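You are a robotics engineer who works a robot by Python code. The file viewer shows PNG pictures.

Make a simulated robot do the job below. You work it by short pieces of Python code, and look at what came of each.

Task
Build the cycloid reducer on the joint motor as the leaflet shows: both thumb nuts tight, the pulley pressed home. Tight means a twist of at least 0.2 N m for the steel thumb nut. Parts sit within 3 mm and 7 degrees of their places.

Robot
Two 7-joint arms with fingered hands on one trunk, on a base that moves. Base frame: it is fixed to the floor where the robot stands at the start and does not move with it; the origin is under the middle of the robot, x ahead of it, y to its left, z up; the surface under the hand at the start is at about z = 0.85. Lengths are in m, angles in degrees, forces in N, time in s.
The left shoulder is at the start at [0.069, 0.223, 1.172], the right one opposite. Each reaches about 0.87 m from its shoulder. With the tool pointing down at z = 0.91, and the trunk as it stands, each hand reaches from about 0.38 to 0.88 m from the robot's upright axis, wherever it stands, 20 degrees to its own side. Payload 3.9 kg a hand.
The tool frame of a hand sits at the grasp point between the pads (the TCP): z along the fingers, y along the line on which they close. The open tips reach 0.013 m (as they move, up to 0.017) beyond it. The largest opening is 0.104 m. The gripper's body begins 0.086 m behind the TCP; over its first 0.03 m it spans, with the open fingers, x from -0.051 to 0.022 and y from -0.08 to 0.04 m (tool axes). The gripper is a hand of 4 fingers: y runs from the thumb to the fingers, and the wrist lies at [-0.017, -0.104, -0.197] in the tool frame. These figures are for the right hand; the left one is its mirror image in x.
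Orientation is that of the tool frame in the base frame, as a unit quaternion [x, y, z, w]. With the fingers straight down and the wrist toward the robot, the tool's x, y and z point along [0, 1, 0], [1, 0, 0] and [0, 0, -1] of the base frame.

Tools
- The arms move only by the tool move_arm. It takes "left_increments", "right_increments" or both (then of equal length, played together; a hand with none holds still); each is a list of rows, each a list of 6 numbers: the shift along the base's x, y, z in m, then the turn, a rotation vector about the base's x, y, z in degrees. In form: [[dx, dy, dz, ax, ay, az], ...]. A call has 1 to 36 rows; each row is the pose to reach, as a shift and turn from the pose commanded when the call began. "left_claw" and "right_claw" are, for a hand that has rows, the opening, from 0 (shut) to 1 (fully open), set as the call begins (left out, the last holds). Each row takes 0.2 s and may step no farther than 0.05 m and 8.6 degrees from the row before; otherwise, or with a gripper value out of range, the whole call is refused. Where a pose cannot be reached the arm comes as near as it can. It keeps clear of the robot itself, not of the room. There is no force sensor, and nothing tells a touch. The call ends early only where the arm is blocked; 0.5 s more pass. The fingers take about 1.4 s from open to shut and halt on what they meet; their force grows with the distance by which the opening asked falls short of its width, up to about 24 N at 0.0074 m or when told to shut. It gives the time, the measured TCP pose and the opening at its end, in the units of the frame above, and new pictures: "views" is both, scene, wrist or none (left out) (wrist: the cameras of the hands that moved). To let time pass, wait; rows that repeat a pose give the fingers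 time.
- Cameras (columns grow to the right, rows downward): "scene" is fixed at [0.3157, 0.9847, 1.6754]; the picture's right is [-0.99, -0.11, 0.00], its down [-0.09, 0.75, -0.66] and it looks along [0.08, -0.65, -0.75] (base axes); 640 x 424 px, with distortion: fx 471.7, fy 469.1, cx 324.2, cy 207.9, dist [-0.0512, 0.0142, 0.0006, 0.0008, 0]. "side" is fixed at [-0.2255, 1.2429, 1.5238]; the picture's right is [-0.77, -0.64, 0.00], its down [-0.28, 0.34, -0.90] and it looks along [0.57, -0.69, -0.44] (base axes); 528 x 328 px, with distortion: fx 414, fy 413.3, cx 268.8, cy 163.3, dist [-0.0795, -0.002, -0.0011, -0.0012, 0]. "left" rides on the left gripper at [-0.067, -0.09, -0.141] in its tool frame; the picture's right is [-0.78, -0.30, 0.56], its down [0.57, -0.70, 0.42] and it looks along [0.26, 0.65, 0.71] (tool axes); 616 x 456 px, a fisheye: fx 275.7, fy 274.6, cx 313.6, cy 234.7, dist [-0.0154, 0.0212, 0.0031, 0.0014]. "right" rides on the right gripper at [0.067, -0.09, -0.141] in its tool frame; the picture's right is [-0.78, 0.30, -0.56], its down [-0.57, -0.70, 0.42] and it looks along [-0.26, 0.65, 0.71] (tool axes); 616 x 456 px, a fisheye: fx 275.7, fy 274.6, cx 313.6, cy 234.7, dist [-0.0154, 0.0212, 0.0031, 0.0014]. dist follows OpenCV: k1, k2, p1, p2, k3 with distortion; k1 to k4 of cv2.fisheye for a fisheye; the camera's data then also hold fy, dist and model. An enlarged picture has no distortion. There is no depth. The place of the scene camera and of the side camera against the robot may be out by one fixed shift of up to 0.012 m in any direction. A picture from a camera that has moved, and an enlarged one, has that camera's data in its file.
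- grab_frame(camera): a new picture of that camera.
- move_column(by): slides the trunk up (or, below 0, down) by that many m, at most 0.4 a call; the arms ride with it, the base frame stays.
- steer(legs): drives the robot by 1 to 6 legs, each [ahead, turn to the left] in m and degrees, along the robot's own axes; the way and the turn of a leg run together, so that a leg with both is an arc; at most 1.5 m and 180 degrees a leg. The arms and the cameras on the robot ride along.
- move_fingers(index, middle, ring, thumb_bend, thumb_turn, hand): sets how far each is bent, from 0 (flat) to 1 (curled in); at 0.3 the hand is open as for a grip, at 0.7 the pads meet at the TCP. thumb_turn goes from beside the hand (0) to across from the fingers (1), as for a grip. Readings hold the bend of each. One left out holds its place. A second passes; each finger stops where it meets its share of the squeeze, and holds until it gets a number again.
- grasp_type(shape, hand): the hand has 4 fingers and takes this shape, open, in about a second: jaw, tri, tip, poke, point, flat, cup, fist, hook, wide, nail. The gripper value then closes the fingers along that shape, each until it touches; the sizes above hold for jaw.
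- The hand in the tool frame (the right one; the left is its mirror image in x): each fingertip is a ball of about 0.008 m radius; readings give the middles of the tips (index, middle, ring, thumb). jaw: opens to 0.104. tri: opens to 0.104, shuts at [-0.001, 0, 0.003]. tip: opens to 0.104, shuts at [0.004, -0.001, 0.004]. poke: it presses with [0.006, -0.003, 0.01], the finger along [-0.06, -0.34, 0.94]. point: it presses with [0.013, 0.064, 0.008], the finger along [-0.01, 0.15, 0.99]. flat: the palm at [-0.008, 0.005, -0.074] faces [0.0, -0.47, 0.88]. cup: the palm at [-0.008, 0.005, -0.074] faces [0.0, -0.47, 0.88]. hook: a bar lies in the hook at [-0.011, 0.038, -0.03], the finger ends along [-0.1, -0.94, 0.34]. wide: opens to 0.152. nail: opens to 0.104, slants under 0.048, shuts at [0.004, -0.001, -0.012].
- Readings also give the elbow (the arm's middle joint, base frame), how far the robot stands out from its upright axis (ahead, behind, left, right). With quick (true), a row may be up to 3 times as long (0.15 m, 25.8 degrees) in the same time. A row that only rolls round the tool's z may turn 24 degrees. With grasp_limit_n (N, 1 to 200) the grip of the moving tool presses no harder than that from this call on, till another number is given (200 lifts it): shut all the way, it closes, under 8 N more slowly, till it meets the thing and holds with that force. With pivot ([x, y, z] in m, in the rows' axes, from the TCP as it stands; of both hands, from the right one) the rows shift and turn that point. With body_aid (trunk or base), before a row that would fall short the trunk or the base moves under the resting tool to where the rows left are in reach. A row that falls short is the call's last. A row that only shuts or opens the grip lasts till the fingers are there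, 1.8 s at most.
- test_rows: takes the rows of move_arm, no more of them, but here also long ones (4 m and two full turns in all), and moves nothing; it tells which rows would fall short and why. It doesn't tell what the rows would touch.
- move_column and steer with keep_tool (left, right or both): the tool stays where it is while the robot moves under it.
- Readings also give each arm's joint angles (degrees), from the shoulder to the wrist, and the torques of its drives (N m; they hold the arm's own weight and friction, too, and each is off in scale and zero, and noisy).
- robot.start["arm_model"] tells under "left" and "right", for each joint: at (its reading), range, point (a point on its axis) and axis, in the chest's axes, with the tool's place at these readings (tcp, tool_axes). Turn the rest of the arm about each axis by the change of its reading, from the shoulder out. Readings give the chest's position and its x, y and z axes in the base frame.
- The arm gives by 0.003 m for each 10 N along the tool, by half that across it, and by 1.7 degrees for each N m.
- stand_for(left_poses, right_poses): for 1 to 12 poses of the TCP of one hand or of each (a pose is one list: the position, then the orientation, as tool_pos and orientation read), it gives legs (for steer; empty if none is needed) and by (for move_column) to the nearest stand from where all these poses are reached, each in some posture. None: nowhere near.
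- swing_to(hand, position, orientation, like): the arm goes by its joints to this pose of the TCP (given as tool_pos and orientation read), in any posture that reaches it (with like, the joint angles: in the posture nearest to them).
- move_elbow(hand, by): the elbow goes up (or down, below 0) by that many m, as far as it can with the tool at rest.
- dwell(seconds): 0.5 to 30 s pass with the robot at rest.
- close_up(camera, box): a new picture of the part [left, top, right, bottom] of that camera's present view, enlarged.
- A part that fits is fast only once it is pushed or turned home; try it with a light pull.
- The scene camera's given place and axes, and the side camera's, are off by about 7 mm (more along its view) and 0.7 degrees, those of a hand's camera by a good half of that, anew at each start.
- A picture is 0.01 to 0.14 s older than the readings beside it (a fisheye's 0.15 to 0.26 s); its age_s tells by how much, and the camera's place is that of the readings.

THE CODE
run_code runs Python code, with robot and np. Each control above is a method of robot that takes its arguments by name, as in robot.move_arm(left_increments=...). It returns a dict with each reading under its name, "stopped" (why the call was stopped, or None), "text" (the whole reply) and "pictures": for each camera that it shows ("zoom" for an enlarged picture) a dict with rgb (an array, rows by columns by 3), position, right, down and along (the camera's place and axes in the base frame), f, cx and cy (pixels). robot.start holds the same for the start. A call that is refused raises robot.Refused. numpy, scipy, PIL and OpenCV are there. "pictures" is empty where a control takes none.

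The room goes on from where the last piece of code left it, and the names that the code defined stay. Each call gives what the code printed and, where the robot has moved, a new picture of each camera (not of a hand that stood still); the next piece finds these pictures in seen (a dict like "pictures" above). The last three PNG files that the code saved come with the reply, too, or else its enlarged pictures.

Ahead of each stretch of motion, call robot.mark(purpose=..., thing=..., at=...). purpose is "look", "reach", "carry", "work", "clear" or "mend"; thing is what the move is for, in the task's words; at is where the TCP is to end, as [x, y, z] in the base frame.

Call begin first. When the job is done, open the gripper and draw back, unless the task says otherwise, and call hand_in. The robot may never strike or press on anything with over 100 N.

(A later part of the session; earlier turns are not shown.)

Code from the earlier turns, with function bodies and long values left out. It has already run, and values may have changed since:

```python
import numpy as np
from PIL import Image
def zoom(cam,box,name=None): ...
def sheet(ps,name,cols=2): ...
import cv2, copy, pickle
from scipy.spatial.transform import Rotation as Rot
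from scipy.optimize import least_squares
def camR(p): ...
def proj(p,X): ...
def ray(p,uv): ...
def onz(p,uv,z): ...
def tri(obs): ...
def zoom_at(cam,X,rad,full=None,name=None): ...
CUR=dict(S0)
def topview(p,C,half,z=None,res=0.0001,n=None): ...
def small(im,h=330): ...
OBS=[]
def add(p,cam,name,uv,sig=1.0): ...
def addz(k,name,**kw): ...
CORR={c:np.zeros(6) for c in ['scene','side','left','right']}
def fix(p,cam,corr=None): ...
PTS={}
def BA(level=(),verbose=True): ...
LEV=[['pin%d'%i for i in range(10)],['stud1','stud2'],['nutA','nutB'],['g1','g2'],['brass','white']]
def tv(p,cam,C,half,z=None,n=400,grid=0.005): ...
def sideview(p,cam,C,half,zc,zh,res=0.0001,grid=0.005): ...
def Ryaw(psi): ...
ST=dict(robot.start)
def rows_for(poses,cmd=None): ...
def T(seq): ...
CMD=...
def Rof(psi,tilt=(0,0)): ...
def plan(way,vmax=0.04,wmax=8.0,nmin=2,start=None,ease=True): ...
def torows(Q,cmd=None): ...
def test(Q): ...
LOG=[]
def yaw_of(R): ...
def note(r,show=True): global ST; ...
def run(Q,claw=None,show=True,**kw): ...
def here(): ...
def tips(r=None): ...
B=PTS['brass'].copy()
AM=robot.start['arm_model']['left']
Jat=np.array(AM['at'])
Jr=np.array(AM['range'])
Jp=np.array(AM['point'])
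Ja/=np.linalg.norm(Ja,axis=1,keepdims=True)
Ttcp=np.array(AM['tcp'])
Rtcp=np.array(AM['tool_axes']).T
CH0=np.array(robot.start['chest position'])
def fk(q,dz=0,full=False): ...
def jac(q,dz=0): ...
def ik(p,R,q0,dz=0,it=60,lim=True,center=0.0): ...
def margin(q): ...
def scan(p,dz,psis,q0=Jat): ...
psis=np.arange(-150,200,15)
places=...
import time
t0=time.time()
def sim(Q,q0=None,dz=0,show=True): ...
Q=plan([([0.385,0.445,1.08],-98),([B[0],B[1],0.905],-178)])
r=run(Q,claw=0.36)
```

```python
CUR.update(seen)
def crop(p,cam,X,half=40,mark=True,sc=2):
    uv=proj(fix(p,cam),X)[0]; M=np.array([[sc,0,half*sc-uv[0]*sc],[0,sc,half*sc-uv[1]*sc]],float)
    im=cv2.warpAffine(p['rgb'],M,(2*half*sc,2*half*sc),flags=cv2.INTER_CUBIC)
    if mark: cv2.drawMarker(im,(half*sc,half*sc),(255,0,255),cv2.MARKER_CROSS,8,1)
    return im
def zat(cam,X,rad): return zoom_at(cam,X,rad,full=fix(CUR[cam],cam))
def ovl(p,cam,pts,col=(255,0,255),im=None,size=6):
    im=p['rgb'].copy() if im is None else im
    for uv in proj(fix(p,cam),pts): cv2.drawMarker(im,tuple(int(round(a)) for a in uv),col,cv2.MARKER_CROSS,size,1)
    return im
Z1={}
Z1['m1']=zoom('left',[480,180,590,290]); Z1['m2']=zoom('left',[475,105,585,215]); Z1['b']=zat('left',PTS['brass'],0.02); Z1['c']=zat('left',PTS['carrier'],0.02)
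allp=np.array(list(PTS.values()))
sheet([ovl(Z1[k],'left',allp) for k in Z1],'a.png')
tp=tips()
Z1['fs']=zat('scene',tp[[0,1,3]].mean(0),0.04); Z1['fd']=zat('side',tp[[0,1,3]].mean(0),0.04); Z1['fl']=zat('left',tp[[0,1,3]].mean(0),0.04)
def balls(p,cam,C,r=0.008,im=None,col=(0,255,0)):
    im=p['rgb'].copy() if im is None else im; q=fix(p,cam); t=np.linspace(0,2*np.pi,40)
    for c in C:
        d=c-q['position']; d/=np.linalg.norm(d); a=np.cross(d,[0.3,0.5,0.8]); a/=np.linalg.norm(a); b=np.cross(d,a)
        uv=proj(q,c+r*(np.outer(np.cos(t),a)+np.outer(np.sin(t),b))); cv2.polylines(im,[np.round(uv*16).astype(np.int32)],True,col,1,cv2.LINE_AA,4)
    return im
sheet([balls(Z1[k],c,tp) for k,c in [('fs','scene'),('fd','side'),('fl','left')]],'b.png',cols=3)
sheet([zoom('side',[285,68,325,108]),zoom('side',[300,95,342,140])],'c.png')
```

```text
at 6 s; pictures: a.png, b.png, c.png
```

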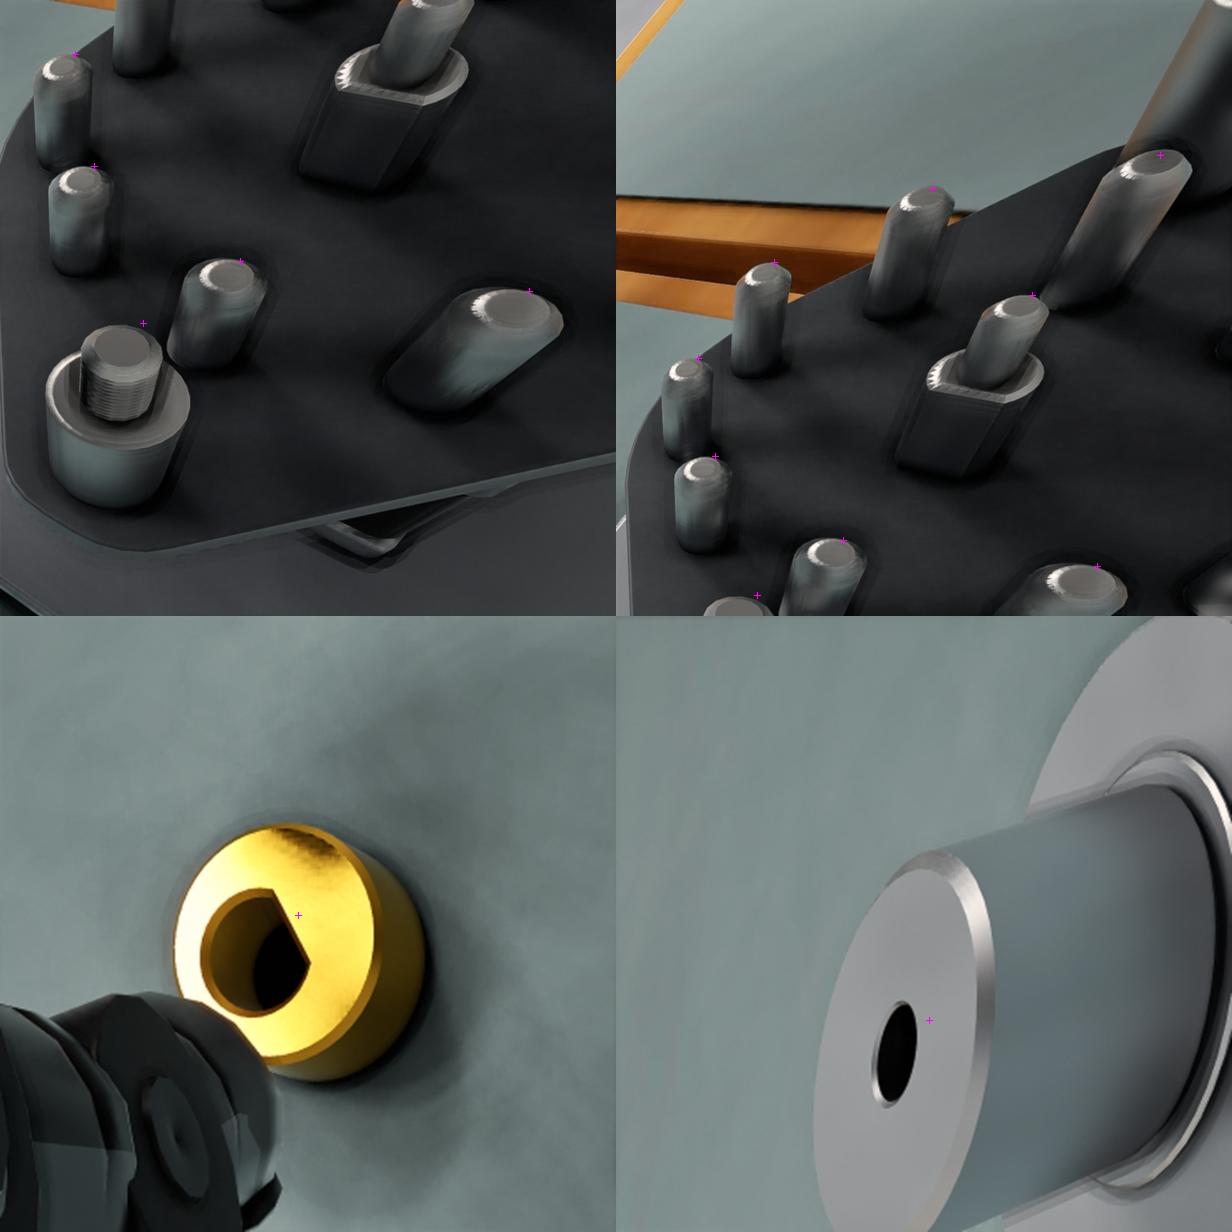

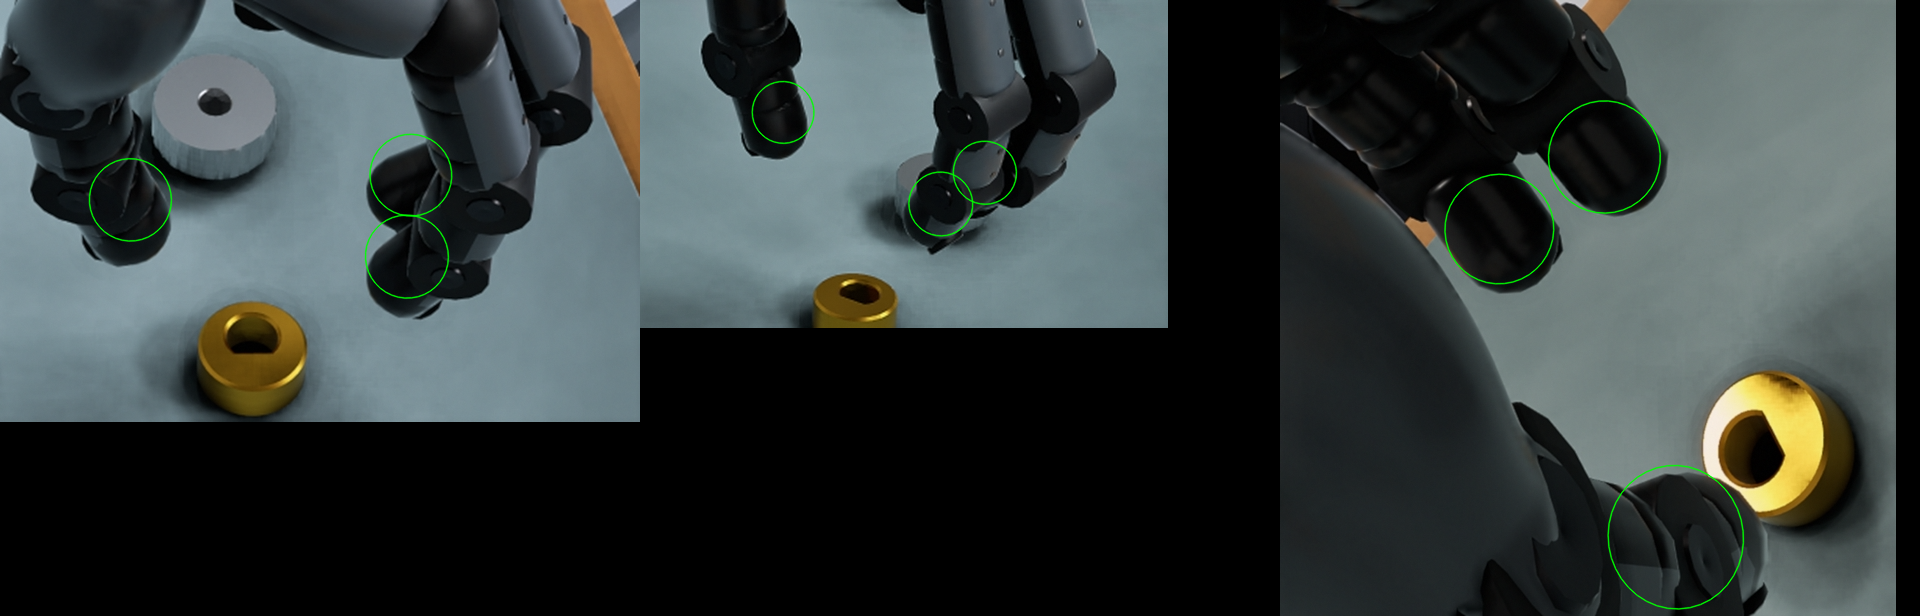

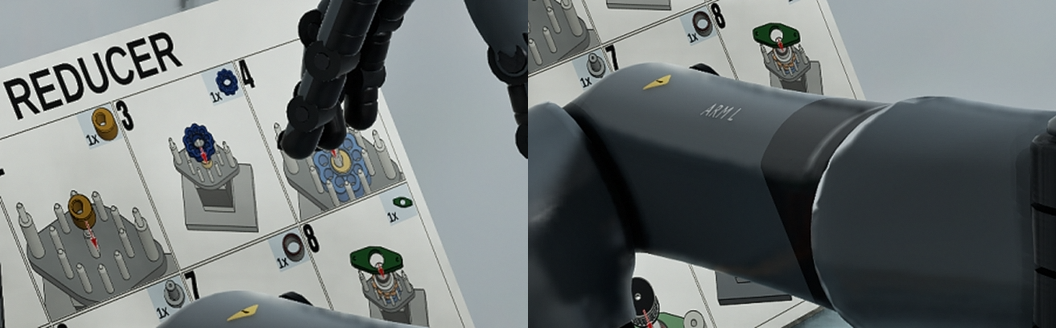

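```python
for n,uv in dict(pin2=(63.5,67),pin1=(81,181),pin0=(226,275),pin9=(510,309),stud1=(121.5,348)).items(): add(Z1['m1'],'left',n,uv,1.5)
for n,uv in dict(pin2=(688.5,369),pin1=(704,469),pin3=(766,273.5),pin4=(924,197.5),pin5=(1158,163),tip=(1020,307)).items(): add(Z1['m2'],'left',n,(uv[0]-616,uv[1]),1.5)
add(Z1['b'],'left','brass',(275.5,326),2); add(Z1['c'],'left','carrier',(279,438),3)
KN=[]  # observations of points known from the readings
KN+= [(Z1['fs'],'scene',tp[3],(127,224),3),(Z1['fs'],'scene',tp[0],(408,277),3),(Z1['fd'],'side',tp[3],(136,128),3),(Z1['fd'],'side',tp[0],(296,218),3),
      (Z1['fl'],'left',tp[0],(332,160),4),(Z1['fl'],'left',tp[1],(224,236),4)]
POSEC={}
def pid(p): return tuple(np.round(p['position'],4))
def fix(p,cam,corr=None,pc=None):
    c=CORR[cam] if corr is None else corr
    R=camR(p); q=dict(p); R2=R@Rot.from_rotvec(c[:3]).as_matrix(); pos=p['position']+R@c[3:]
    if cam=='left':
        pc=POSEC.get(pid(p)) if pc is None else pc
        if pc is not None:
            piv=p['position']+0.18*R[:,2]; D=Rot.from_rotvec(pc[:3]).as_matrix(); R2=D@R2; pos=piv+D@(pos-piv)+pc[3:]
    q['position']=pos; q['right'],q['down'],q['along']=R2.T
    return q
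def BA(level=(),verbose=True,sp=0.0003,sr=0.08):
    names=sorted({o[2] for o in OBS}); cams=list(CORR); ids=sorted({pid(o[0]) for o in OBS if o[1]=='left'})
    for n in names:
        if n not in PTS: PTS[n]=tri([(fix(o[0],o[1]),o[3]) for o in OBS if o[2]==n])[0]
    N=len(names); ni={n:i for i,n in enumerate(names)}
    x0=np.r_[np.concatenate([CORR[c] for c in cams]),np.concatenate([PTS[n] for n in names]),np.concatenate([POSEC.get(i,np.zeros(6)) for i in ids])]
    G={}
    for k,o in enumerate(OBS): G.setdefault(id(o[0]),[]).append(k)
    def res(x):
        C={c:x[6*i:6*i+6] for i,c in enumerate(cams)}; P=x[24:24+3*N].reshape(-1,3); PC=dict(zip(ids,x[24+3*N:].reshape(-1,6)))
        ro=np.zeros((len(OBS),2))
        for g in G.values():
            p,c=OBS[g[0]][:2]; q=fix(p,c,C[c],PC.get(pid(p)))
            ro[g]=(proj(q,P[[ni[OBS[k][2]] for k in g]])-np.array([OBS[k][3] for k in g]))/np.array([OBS[k][4] for k in g])[:,None]
        r=[ro.ravel()]
        for p,c,X,uv,s in KN: r.append((proj(fix(p,c,C[c],np.zeros(6)),X)[0]-uv)/s)
        for c in cams:
            hand=c in('left','right')
            r.append(C[c][:3]/np.radians(0.3 if hand else 0.5)); r.append(C[c][3:]/(0.0025 if hand else 0.009))
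        for v in PC.values(): r.append(v[:3]/np.radians(sr)); r.append(v[3:]/sp)
        for g in level:
            z=P[[ni[n] for n in g],2]; r.append((z-z.mean())/0.0001)
        return np.concatenate(r)
    s=least_squares(res,x0,x_scale=0.001,loss='soft_l1',f_scale=2)
    for i,c in enumerate(cams): CORR[c]=s.x[6*i:6*i+6]
    for i,n in enumerate(names): PTS[n]=s.x[24+3*i:27+3*i]
    POSEC.update(zip(ids,s.x[24+3*N:].reshape(-1,6)))
    rr=res(s.x); r=rr[:2*len(OBS)].reshape(-1,2)
    if verbose:
        print('rms',np.sqrt((r**2).mean()),'known',np.round(rr[2*len(OBS):2*len(OBS)+2*len(KN)],1))
        for o,e in zip(OBS,r):
            if np.linalg.norm(e)>2.5: print(' bad',o[1],o[2],e)
        for c in cams: print(c,np.degrees(CORR[c][:3]),CORR[c][3:]*1000)
        for i in ids: print(' pose',np.array(i),np.round(np.degrees(POSEC[i][:3]),2),np.round(POSEC[i][3:]*1000,2))
    return s
s=BA(LEV)
for n,X in PTS.items(): print(n,X)
```

```text
rms 0.559991748488921 known [ 1.6 -1.9  0.2 -0.4  1.2 -0.2  0.4  0.6 -0.6  1.8  0.2  0.6]
scene [0.0844 0.0526 0.8303] [ 2.8965  3.2924 11.1229]
side [-0.2036 -0.0764 -0.3034] [2.0206 6.6197 1.6773]
left [ 0.1422 -0.2458  0.1174] [-1.6523 -4.7992 -3.8589]
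right [ 0.2769 -0.007  -0.5086] [-0.0103 -0.6573  0.0275]
 pose [0.3223 0.387  1.363 ] [-0.05  0.02 -0.03] [-0.07 -0.29  0.02]
 pose [0.406  0.4958 1.047 ] [-0.06  0.03  0.02] [-0.32 -0.05  0.13]
bearing [0.5492 0.4453 0.861 ]
brass [0.3208 0.4231 0.8604]
carrier [0.4042 0.2457 0.8983]
g1 [0.7853 0.3701 0.8689]
g2 [0.7476 0.4693 0.8689]
nutA [0.3326 0.3659 0.8646]
nutB [0.5008 0.5126 0.8646]
orange [0.6707 0.3957 0.8607]
pin0 [0.3718 0.5415 0.9493]
pin1 [0.3521 0.5401 0.9493]
pin2 [0.3351 0.5506 0.9493]
pin3 [0.3275 0.569  0.9493]
pin4 [0.3322 0.588  0.9493]
pin5 [0.3476 0.6009 0.9494]
pin6 [0.3676 0.6022 0.9493]
pin7 [0.384  0.5923 0.9493]
pin8 [0.3916 0.574  0.9493]
pin9 [0.3869 0.5544 0.9493]
stud1 [0.3798 0.5223 0.9705]
stud2 [0.3395 0.62   0.9705]
tip [0.3597 0.5714 0.9586]
white [0.6231 0.2467 0.8604]
at 6 s; pictures: none, as the robot has not moved
```

```python
def toolpose(r=None):
    """measured TCP pose; the axes of the hand camera carry more digits than the quaternion"""
    r=r or ST
    return np.array(r['left_tool_pos'],float),Rot.from_quat(r['left_orientation']).as_matrix()
def err():
    p,R=toolpose(); e=np.degrees(Rot.from_matrix(CMD['R'].T@R).as_rotvec())
    return p-CMD['p'],-e[2],e[:2]
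def comp(p,psi,tilt,k=1.0):
    ep,ey,et=err(); return np.asarray(p)-k*ep,psi-k*ey,np.asarray(tilt,float)-k*et
def tcp_for(C,off,psi,tilt): return np.asarray(C)-Rof(psi,tilt)@np.asarray(off)
ZT=0.8504
tilt=(-2.8,0)
pg=tcp_for([PTS['brass'][0],PTS['brass'][1],ZT+0.0087],[0.0011,0.0013,0.0035],-178,tilt); print(pg)
g=comp(pg,-178,tilt)
Q=plan([(g[0]+[0,0,0.015],g[1],g[2]),g],vmax=0.014)
r=run(Q); print(r['left_fingertips']); print(tips())
def look(X,rad=0.035,cams=('scene','side','left'),name='a.png',pts=None,ball=True):
    Z={c:None for c in cams}
    if 'left' in cams: CUR['left']=robot.grab_frame(camera='left')['pictures']['left']
    for c in cams: Z[c]=zat(c,X,rad)
    ims=[]
    for c in cams:
        im=balls(Z[c],c,tips()[[0,1,3]]) if ball else Z[c]['rgb'].copy()
        if pts is not None: im=ovl(Z[c],c,pts,im=im)
        ims.append(im)
    if name: tile(ims,name)
    return Z
def tile(ims,name):
    """scene over side at the left, hand camera at the right"""
    if len(ims)==3:
        a,b,c=ims; S=np.zeros((max(a.shape[0]+b.shape[0],c.shape[0]),640+c.shape[1],3),np.uint8)
        S[:a.shape[0],:a.shape[1]]=a; S[a.shape[0]:a.shape[0]+b.shape[0],:b.shape[1]]=b; S[:c.shape[0],640:]=c
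        Image.fromarray(S).save(name)
    else: sheet(ims,name)
Z2=look(PTS['brass'],0.033,pts=[PTS['brass']])
```

```text
[0.3222 0.4243 0.8625]
t 7.7 pos [0.3212, 0.4254, 0.8645] err mm [-2.3  0.   1.8] rot err [ 0.38 -0.36 -0.04] w 0.0375 stopped None
[[-0.009, 0.027, 0.0042], [0.0109, 0.0277, 0.0045], [0.0293, -0.0072, -0.0538], [-0.0002, -0.027, 0.0023]]
[[0.2937 0.4335 0.8617]
 [0.2937 0.4136 0.8613]
 [0.332  0.3962 0.9177]
 [0.348  0.4265 0.8609]]
at 8 s; pictures: scene, left, side, a.png
```

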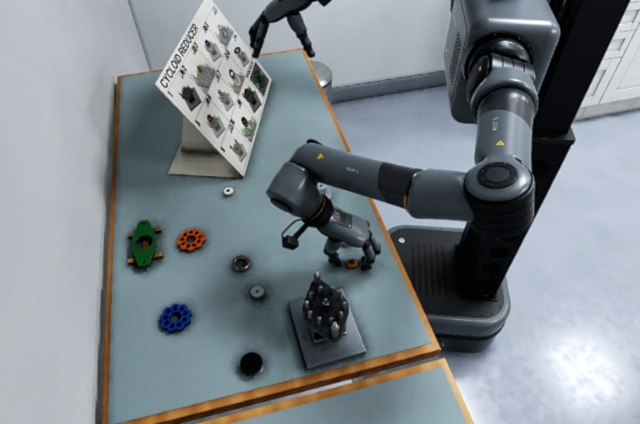

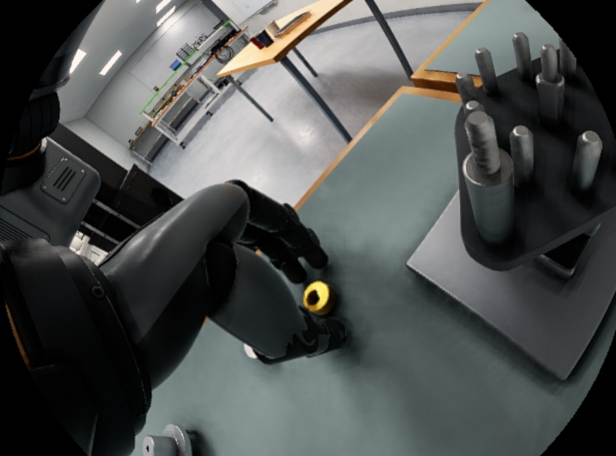

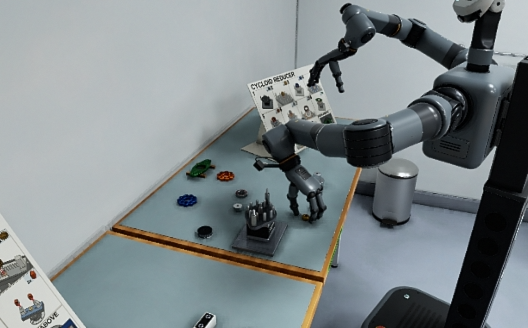

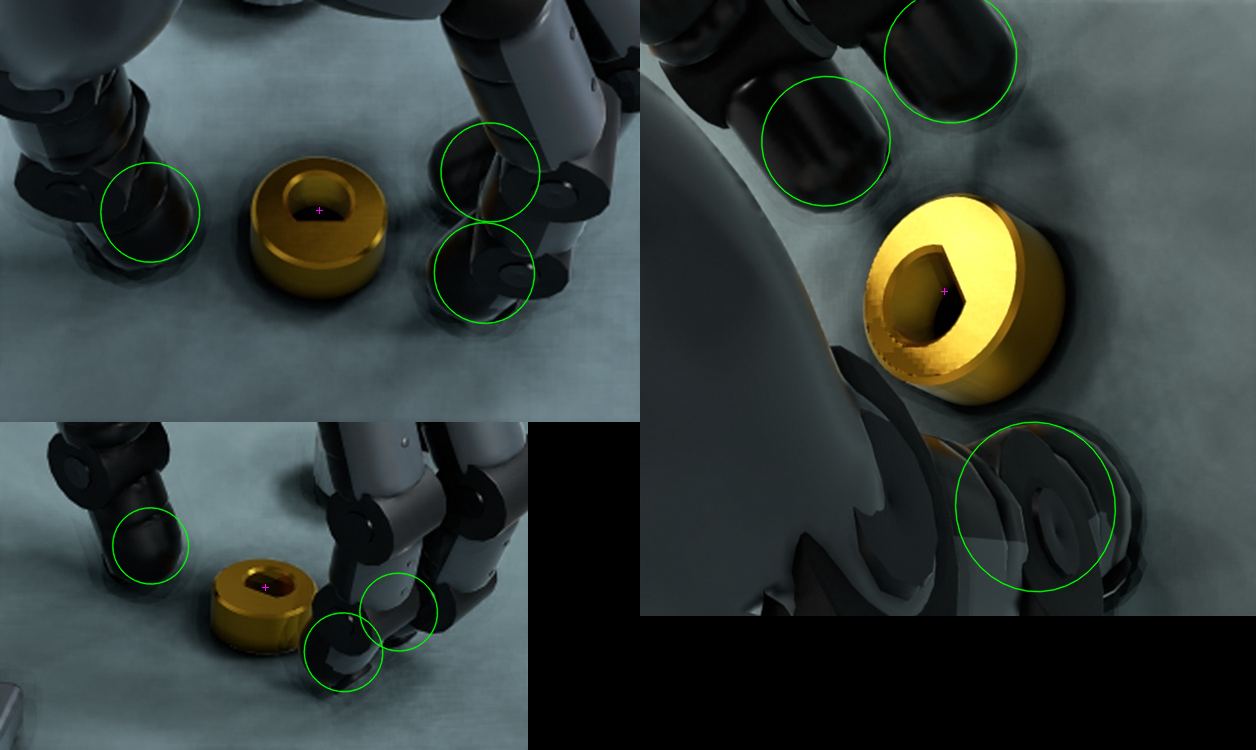

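```python
from scipy import ndimage as ndi
def circfit(p,cam,C,rr,search=0.001,res=0.00004,q=None,mask=None,sign=0,sig=1.5,chan=None):
    """find a horizontal circle of radius in rr near C in its plane; returns centre, radius, score, rectified picture"""
    q=q or fix(p,cam); half=rr[1]+search+0.0006; n=int(2*half/res)
    im=topview(q,C,half,n=n); res=2*half/n; g=im.astype(np.float32)
    if chan is not None: g=(g@np.array(chan,np.float32))[...,None]
    g=ndi.gaussian_filter(g,(sig,sig,0)); gy,gx=np.gradient(g,axis=(0,1))
    t=np.linspace(0,2*np.pi,90,endpoint=False)
    if mask is not None: t=t[mask(t)]
    # t: azimuth in the base frame; picture row=-x, column=-y
    dr,dc=-np.cos(t),-np.sin(t)
    def score(cs):
        R=cs[:,0,None]+cs[:,2,None]*dr; Cc=cs[:,1,None]+cs[:,2,None]*dc; tot=0
        for k in range(g.shape[2]):
            v=ndi.map_coordinates(gy[...,k],[R,Cc],order=1)*dr+ndi.map_coordinates(gx[...,k],[R,Cc],order=1)*dc
            tot=tot+(v*v if sign==0 else np.maximum(sign*v,0)**2)
        return (tot**0.25).mean(1)
    c0=n/2-.5; s=search/res; st=max(1.5,s/10)
    cs=np.array(np.meshgrid(c0+np.arange(-s,s+.1,st),c0+np.arange(-s,s+.1,st),np.arange(rr[0]/res,rr[1]/res+.1,1.5))).reshape(3,-1).T
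    b=cs[np.argmax(score(cs))]
    for st in (st/2,0.5,0.15):
        cs=b+st*np.array(np.meshgrid(*[np.arange(-3,4)]*3)).reshape(3,-1).T; cs[:,2]=np.clip(cs[:,2],rr[0]/res,rr[1]/res); sc=score(cs); b=cs[np.argmax(sc)]
    X=np.array([C[0]-(b[0]-c0)*res,C[1]-(b[1]-c0)*res,C[2]])
    im=im.copy()
    for a in t[::3]: im[int(round(b[0]-b[2]*np.cos(a))),int(round(b[1]-b[2]*np.sin(a)))]=(255,0,255)
    cv2.drawMarker(im,(int(round(b[1])),int(round(b[0]))),(255,0,255),cv2.MARKER_CROSS,6,1)
    return X,b[2]*res,sc.max(),im
def inview(cam,X,m=12):
    q=fix(CUR[cam],cam); uv=proj(q,X)[0]; H,W=q['rgb'].shape[:2]; d=X-q['position']
    return m<uv[0]<W-m and m<uv[1]<H-m and d@q['along']/np.linalg.norm(d)>np.cos(np.radians(64))
def pinshots(names,cam='left',search=0.001,name='b.png'):
    out={}; ims=[]
    for n in names:
        if not inview(cam,PTS[n]): continue
        p=zat(cam,PTS[n],0.006)
        rr=(0.0012,0.0018) if n=='tip' else (0.0016,0.0023)
        X,rad,sc,im=circfit(p,cam,PTS[n],rr,search)
        out[n]=(p,proj(fix(p,cam),X)[0]); print(n,np.round((X-PTS[n])[:2]*1000,2),'r %.2f'%(rad*1000),'s %.2f'%sc)
        im=cv2.resize(im,(160,160)); cv2.putText(im,n,(2,12),0,0.4,(255,255,0),1); ims.append(im)
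    if ims and name: sheet(ims,name,cols=7)
    return out
PINS=['pin%d'%i for i in range(10)]+['tip','stud1','stud2']
o=pinshots(PINS)
for c in ['scene','side','left']:
    X,rad,sc,im=circfit(Z2[c],c,PTS['brass'],(0.0099,0.0106),0.001); print(c,(X-PTS['brass'])*1000,rad,sc)
print(LOG[-2]['left_joint torques'],LOG[-1]['left_joint torques'],LOG[-1]['left_joint angles'],LOG[-1]['chest position'])
```

```text
pin0 [-0.66  0.78] r 2.12 s 4.78
pin1 [-0.91  0.63] r 2.12 s 4.66
pin2 [-1.08  0.64] r 2.12 s 3.27
pin3 [-0.99  0.67] r 2.12 s 2.80
pin4 [-1.01  1.07] r 2.12 s 2.75
pin9 [-0.61  0.91] r 2.14 s 3.80
tip [-1.04  0.99] r 1.77 s 2.47
stud1 [-1.01  0.79] r 2.03 s 4.32
scene [ 0.024 -0.042  0.   ] 0.010274614121510674 2.478072632501058
side [ 0.314 -0.37   0.   ] 0.010260591133004926 1.885374255168742
left [-1.164 -0.474  0.   ] 0.010405073891625616 4.973775242645112
[7.86, 10.87, 9.26, -1.51, -0.54, -0.59, 0.07] [6.9, 10.72, 8.25, -0.22, -0.48, -0.11, 0.01] [12.1, 91.8, -28.0, 118.5, 106.0, -108.0, -145.2] [-0.0003, -0.0011, 1.1678]
at 8 s; pictures: b.png
```

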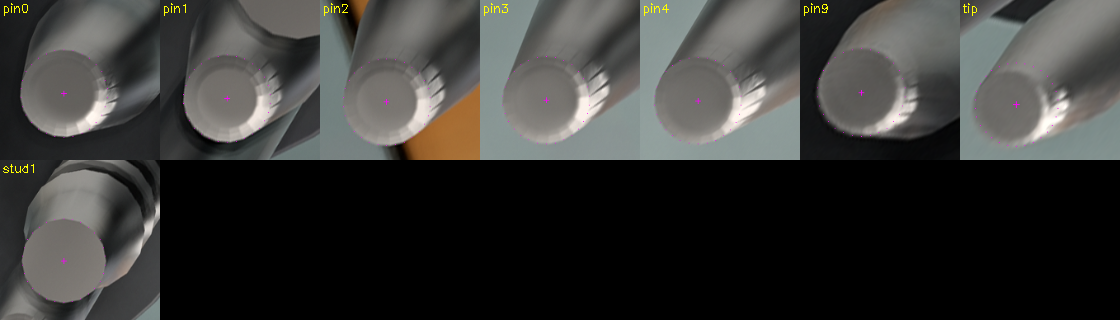

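```python
tp=tips()
def bright(im,g=0.55): return (255*(im/255.)**g).astype(np.uint8)
ims=[]
for c,i in [('side',3),('side',0),('scene',3),('scene',0)]:
    p=zat(c,tp[i],0.012); im=balls(p,c,tp[[i]],im=bright(p['rgb'])); im=ovl(p,c,[[tp[i][0],tp[i][1],ZT]],im=im); ims.append(im)
sheet(ims,'a.png')
p=zat('left',tp[3],0.016); p2=zat('left',tp[:2].mean(0),0.022)
sheet([balls(p,'left',tp[[3]],im=bright(p['rgb'])),balls(p2,'left',tp[:2],im=bright(p2['rgb']))],'b.png')
```

```text
at 8 s; pictures: a.png, b.png
```

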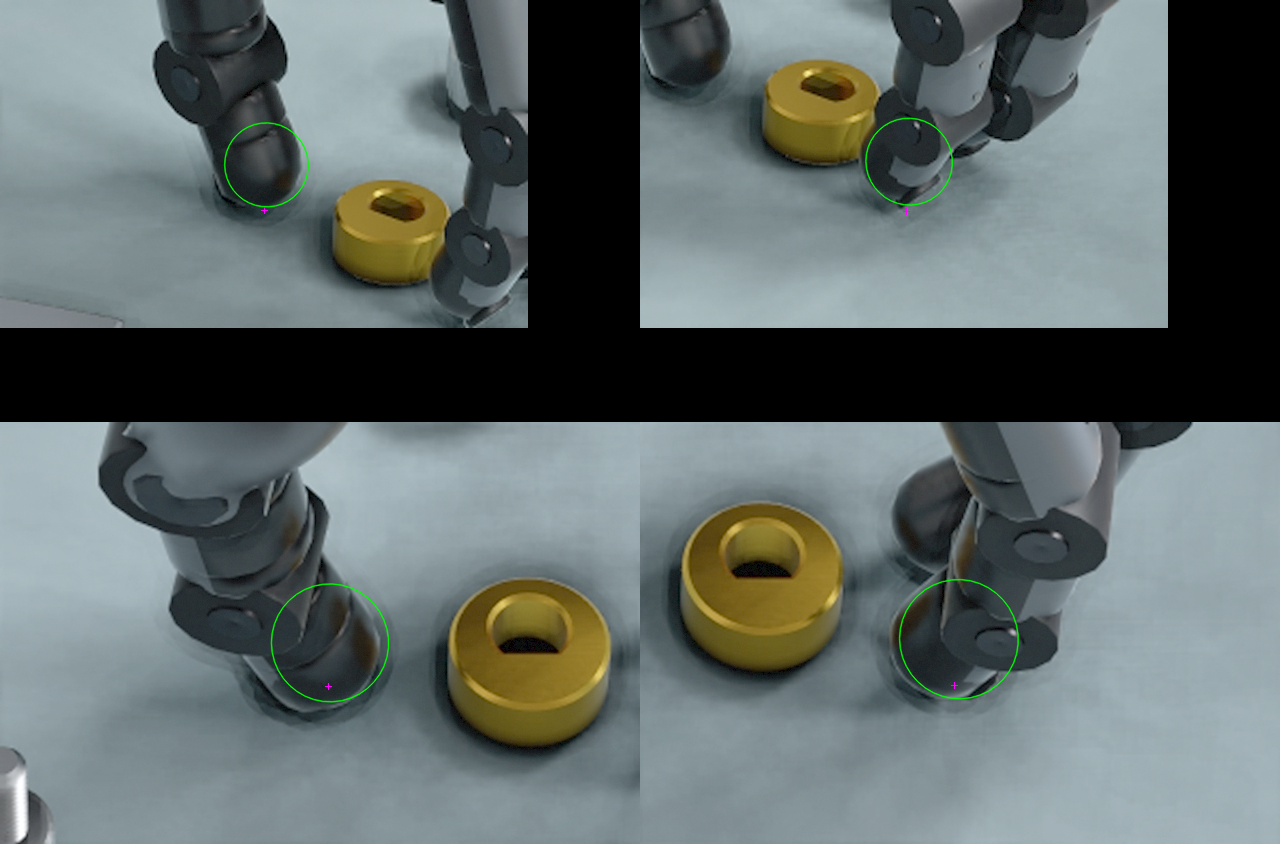

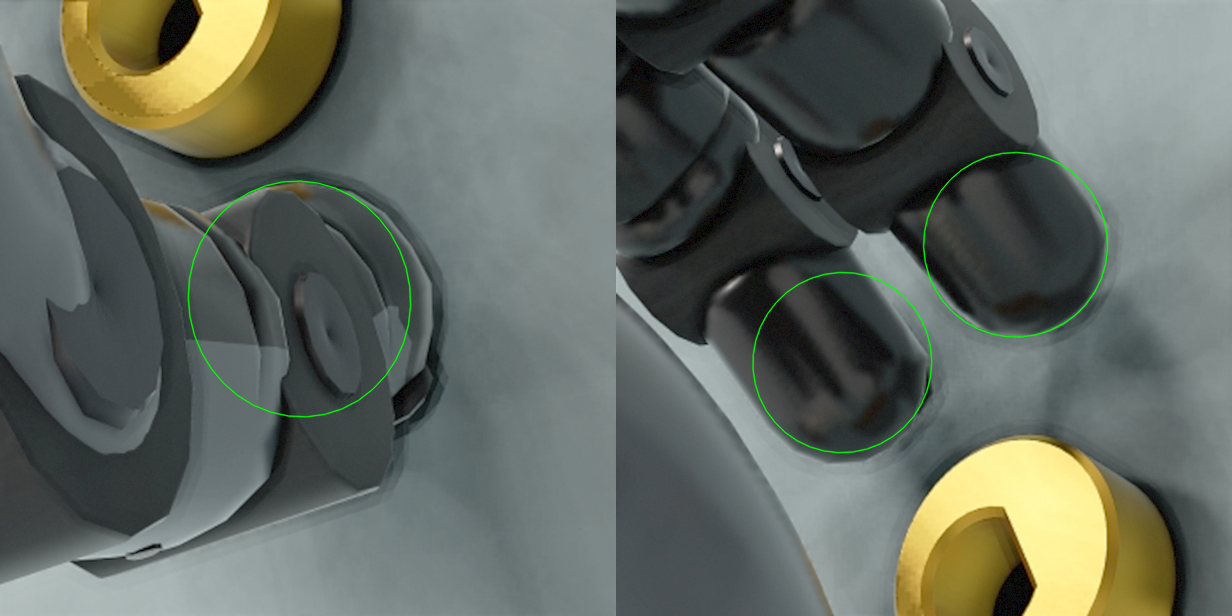

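```python
print(CMD)
Q=plan([(CMD['p']+[0.0001,-0.0012,0.0011],CMD['psi'],CMD['tilt']+[2.5,0])])
r=run(Q); print(tips()[[0,1,3]],r['left_joint torques'])
r=run([here()],claw=0.0,grasp_limit_n=8); print(r['left_fingertips']); print(tips()[[0,1,3]],r['left_joint torques'])
Z2=look(PTS['brass'],0.025,pts=[PTS['brass']])
```

```text
{'p': array([0.3235, 0.4254, 0.8627]), 'R': array([[ 0.0331, -0.9979, -0.0559],
       [-0.9995, -0.0329, -0.0031],
       [ 0.0013,  0.0559, -0.9984]]), 'psi': -178.10682048797923, 'tilt': array([-3.2065,  0.0739])}
t 8.5 pos [0.321, 0.4245, 0.8641] err mm [-2.6  0.3  0.3] rot err [0.   0.19 0.05] w 0.0361 stopped None
[[0.2936 0.4326 0.8603]
 [0.2936 0.4127 0.86  ]
 [0.3491 0.4258 0.8616]] [8.54, 10.93, 9.14, -0.78, -0.49, -0.5, -0.07]
t 10.2 pos [0.3214, 0.4245, 0.864] err mm [-2.2  0.3  0.2] rot err [0.   0.19 0.05] w 0.0128 stopped None
[[-0.0079, 0.0153, 0.0039], [0.0104, 0.0141, 0.0046], [0.0304, -0.0073, -0.0586], [0.0003, -0.0166, 0.0026]]
[[0.3058 0.4319 0.8603]
 [0.3076 0.4136 0.8596]
 [0.338  0.4248 0.8611]] [7.96, 10.58, 8.82, -0.64, -0.53, -0.51, 0.03]
at 10 s; pictures: scene, left, side, a.png
```

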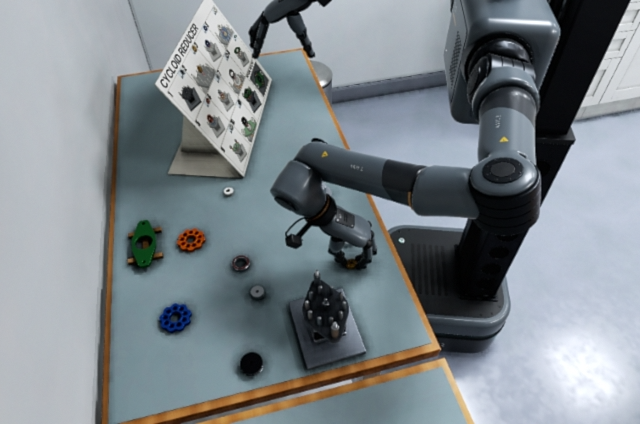

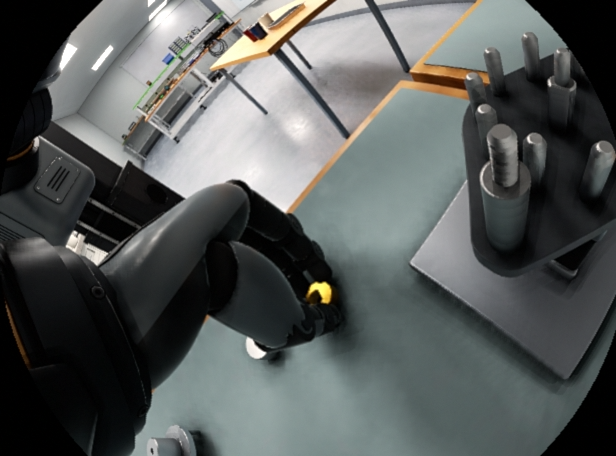

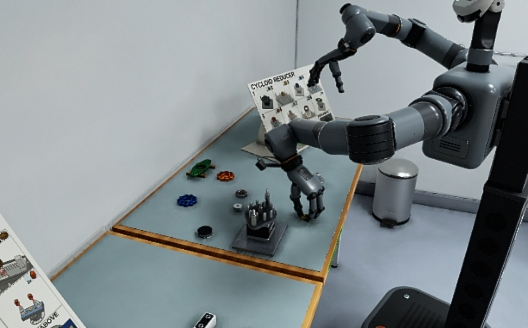

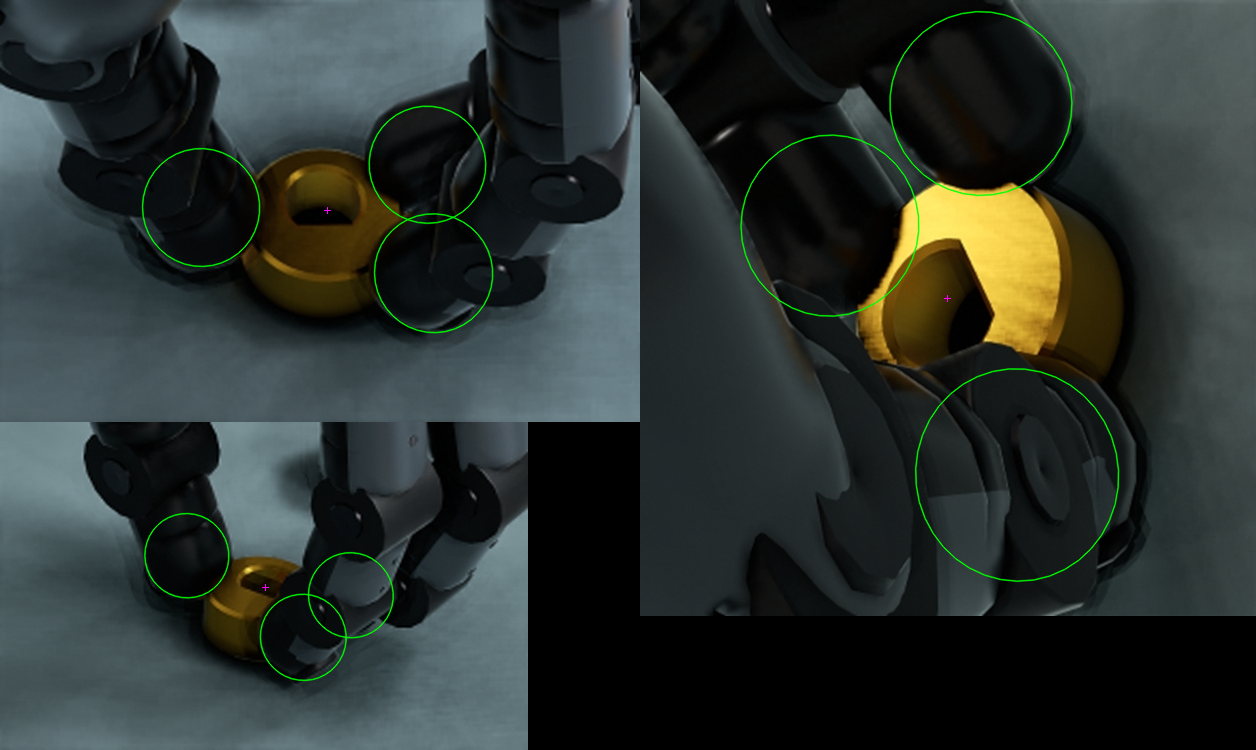

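```python
pins=np.array([PTS['pin%d'%i] for i in range(10)]); MC=np.r_[pins.mean(0)[:2],pins.mean(0)[2]]
robot.mark(purpose='carry',thing='brass cam',at=[float(MC[0]),float(MC[1]),0.955])
Q=plan([(CMD['p']+[0,0,0.014],CMD['psi'])],vmax=0.008)
r=run(Q); print(r['left_fingertips'])
C=PTS['brass']+[0,0,0.014]
Z2=look(C,0.025,pts=[C],ball=False)
```

```text
t 11.1 pos [0.3236, 0.4238, 0.8771] err mm [ 0.  -0.4 -0.7] rot err [0.   0.19 0.05] w 0.0094 stopped None
[[-0.0081, 0.011, 0.0034], [0.0105, 0.0093, 0.0022], [0.0295, -0.0054, -0.0639], [-0.0009, -0.0073, 0.0003]]
at 11 s; pictures: scene, left, side, a.png
```

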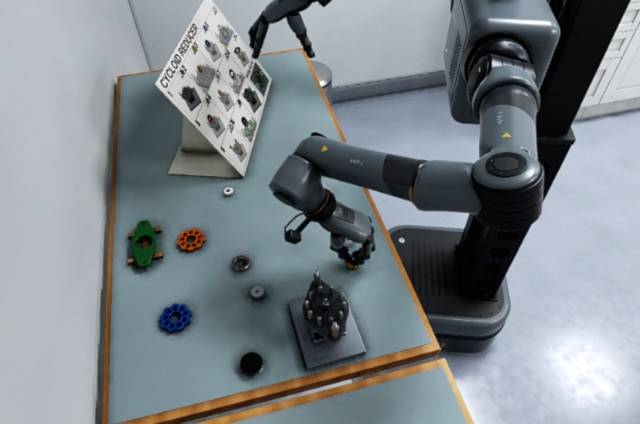

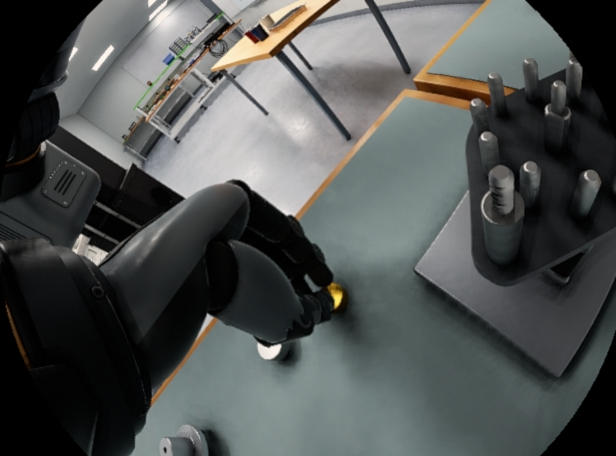

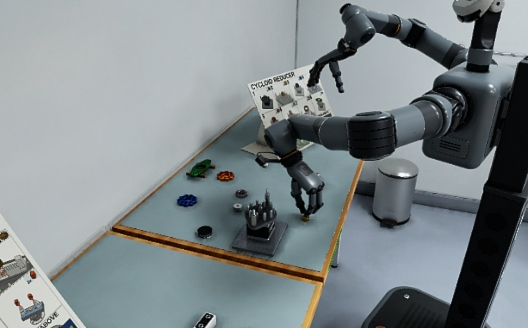

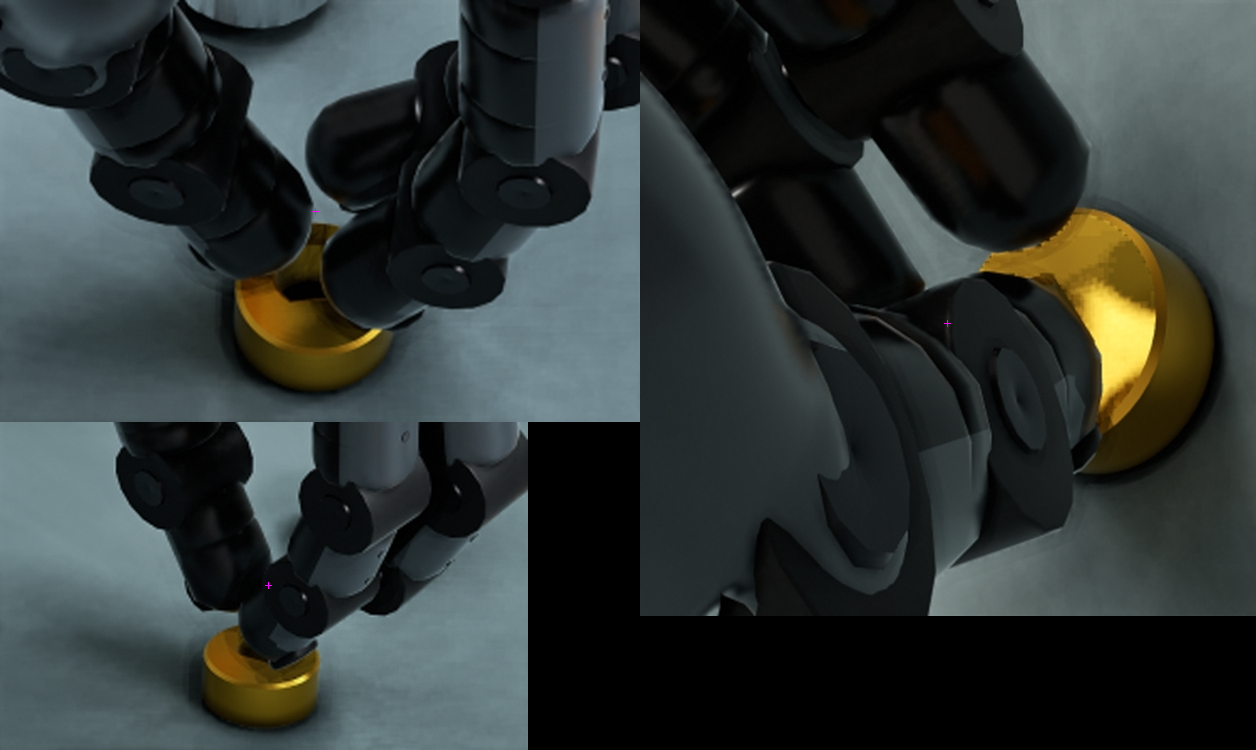

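```python
tp=tips(); print(tp, ST['left_bend'])
ims=[]
pa=zat('side',tp[[0,3]].mean(0),0.014); pb=zat('scene',tp[[0,3]].mean(0),0.018)
pc=zoom('right',[60,150,260,350]) if False else None
sheet([balls(pa,'side',tp[[0,3]],im=bright(pa['rgb'],0.45)),balls(pb,'scene',tp[[0,1,3]],im=bright(pb['rgb'],0.45))],'a.png')
# the resting right hand shows the same tips in profile
rp=np.array(ST['right_tool_pos']); rR=Rot.from_quat(ST['right_orientation']).as_matrix(); rt=rp+np.array(ST['right_fingertips'])@rR.T
ims=[]
for c,i in [('side',3),('side',0),('scene',3),('scene',0)]:
    p=zat(c,rt[i]+[0,0,0.006],0.014); ims.append(balls(p,c,rt[[i]],im=bright(p['rgb'],0.45)))
sheet(ims,'b.png')
```

```text
[[0.3123 0.4315 0.8739]
 [0.3146 0.413  0.8751]
 [0.331  0.3946 0.9409]
 [0.3309 0.4249 0.8767]] [0.69, 0.7, 1.0, 0.66, 1.0]
at 11 s; pictures: a.png, b.png
```

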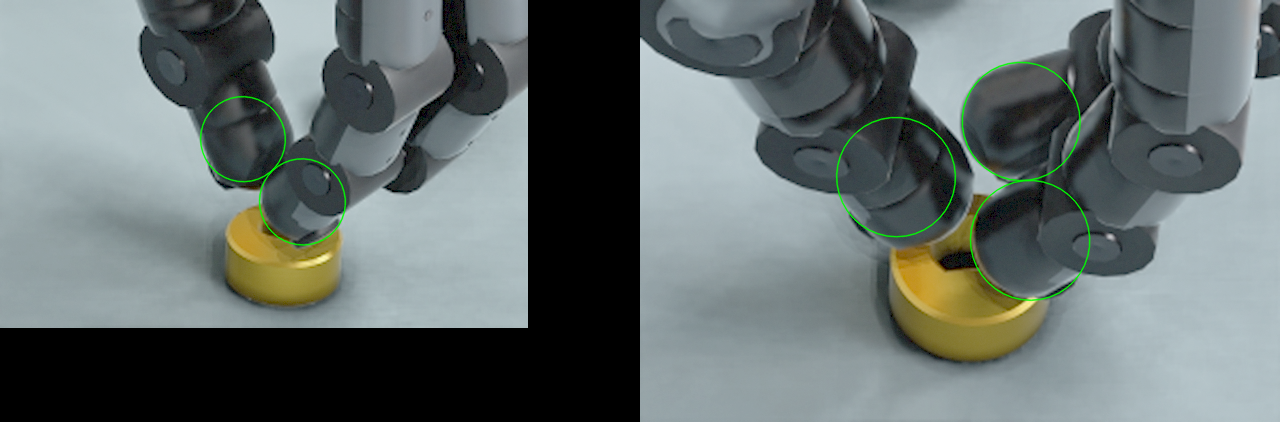

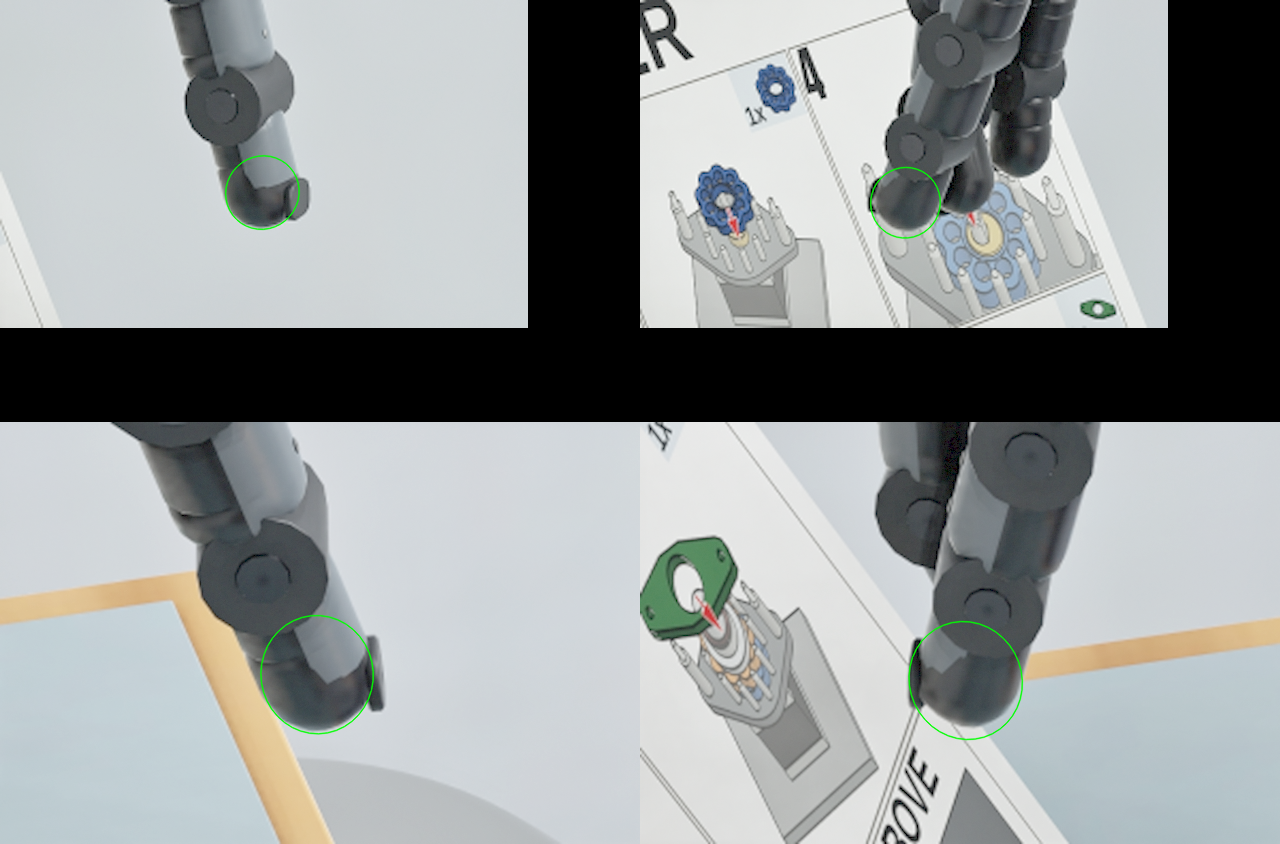

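```python
robot.mark(purpose='mend',thing='brass cam',at=[0.322,0.424,0.862])
r=run([here()],claw=0.30); print(r['left_fingertips'],r['left_bend'])
tp=tips(); print(tp)
CUR['left']=robot.grab_frame(camera='left')['pictures']['left']
F={}
for c in ['side','scene','left']:
    F[c,'t']=zat(c,tp[3],0.014); F[c,'f']=zat(c,tp[:2].mean(0),0.02)
tile([balls(F[c,'t'],c,tp[[3]],im=bright(F[c,'t']['rgb'],0.5)) for c in ['scene','side','left']],'a.png')
tile([balls(F[c,'f'],c,tp[:2],r=0.0072,im=bright(F[c,'f']['rgb'],0.5)) for c in ['scene','side','left']],'b.png')
```

```text
t 12.3 pos [0.3225, 0.4239, 0.879] err mm [-1.1 -0.3  1.2] rot err [0.08 0.27 0.05] w 0.0293 stopped None
[[-0.0085, 0.0234, 0.004], [0.0111, 0.0228, 0.0032], [0.03, -0.0074, -0.0538], [-0.0004, -0.0253, 0.0024]] [0.58, 0.58, 0.95, 0.59, 1.0]
[[0.2988 0.4316 0.8754]
 [0.3    0.412  0.8762]
 [0.3318 0.3942 0.9327]
 [0.3477 0.4252 0.8762]]
at 12 s; pictures: scene, left, side, a.png, b.png
```

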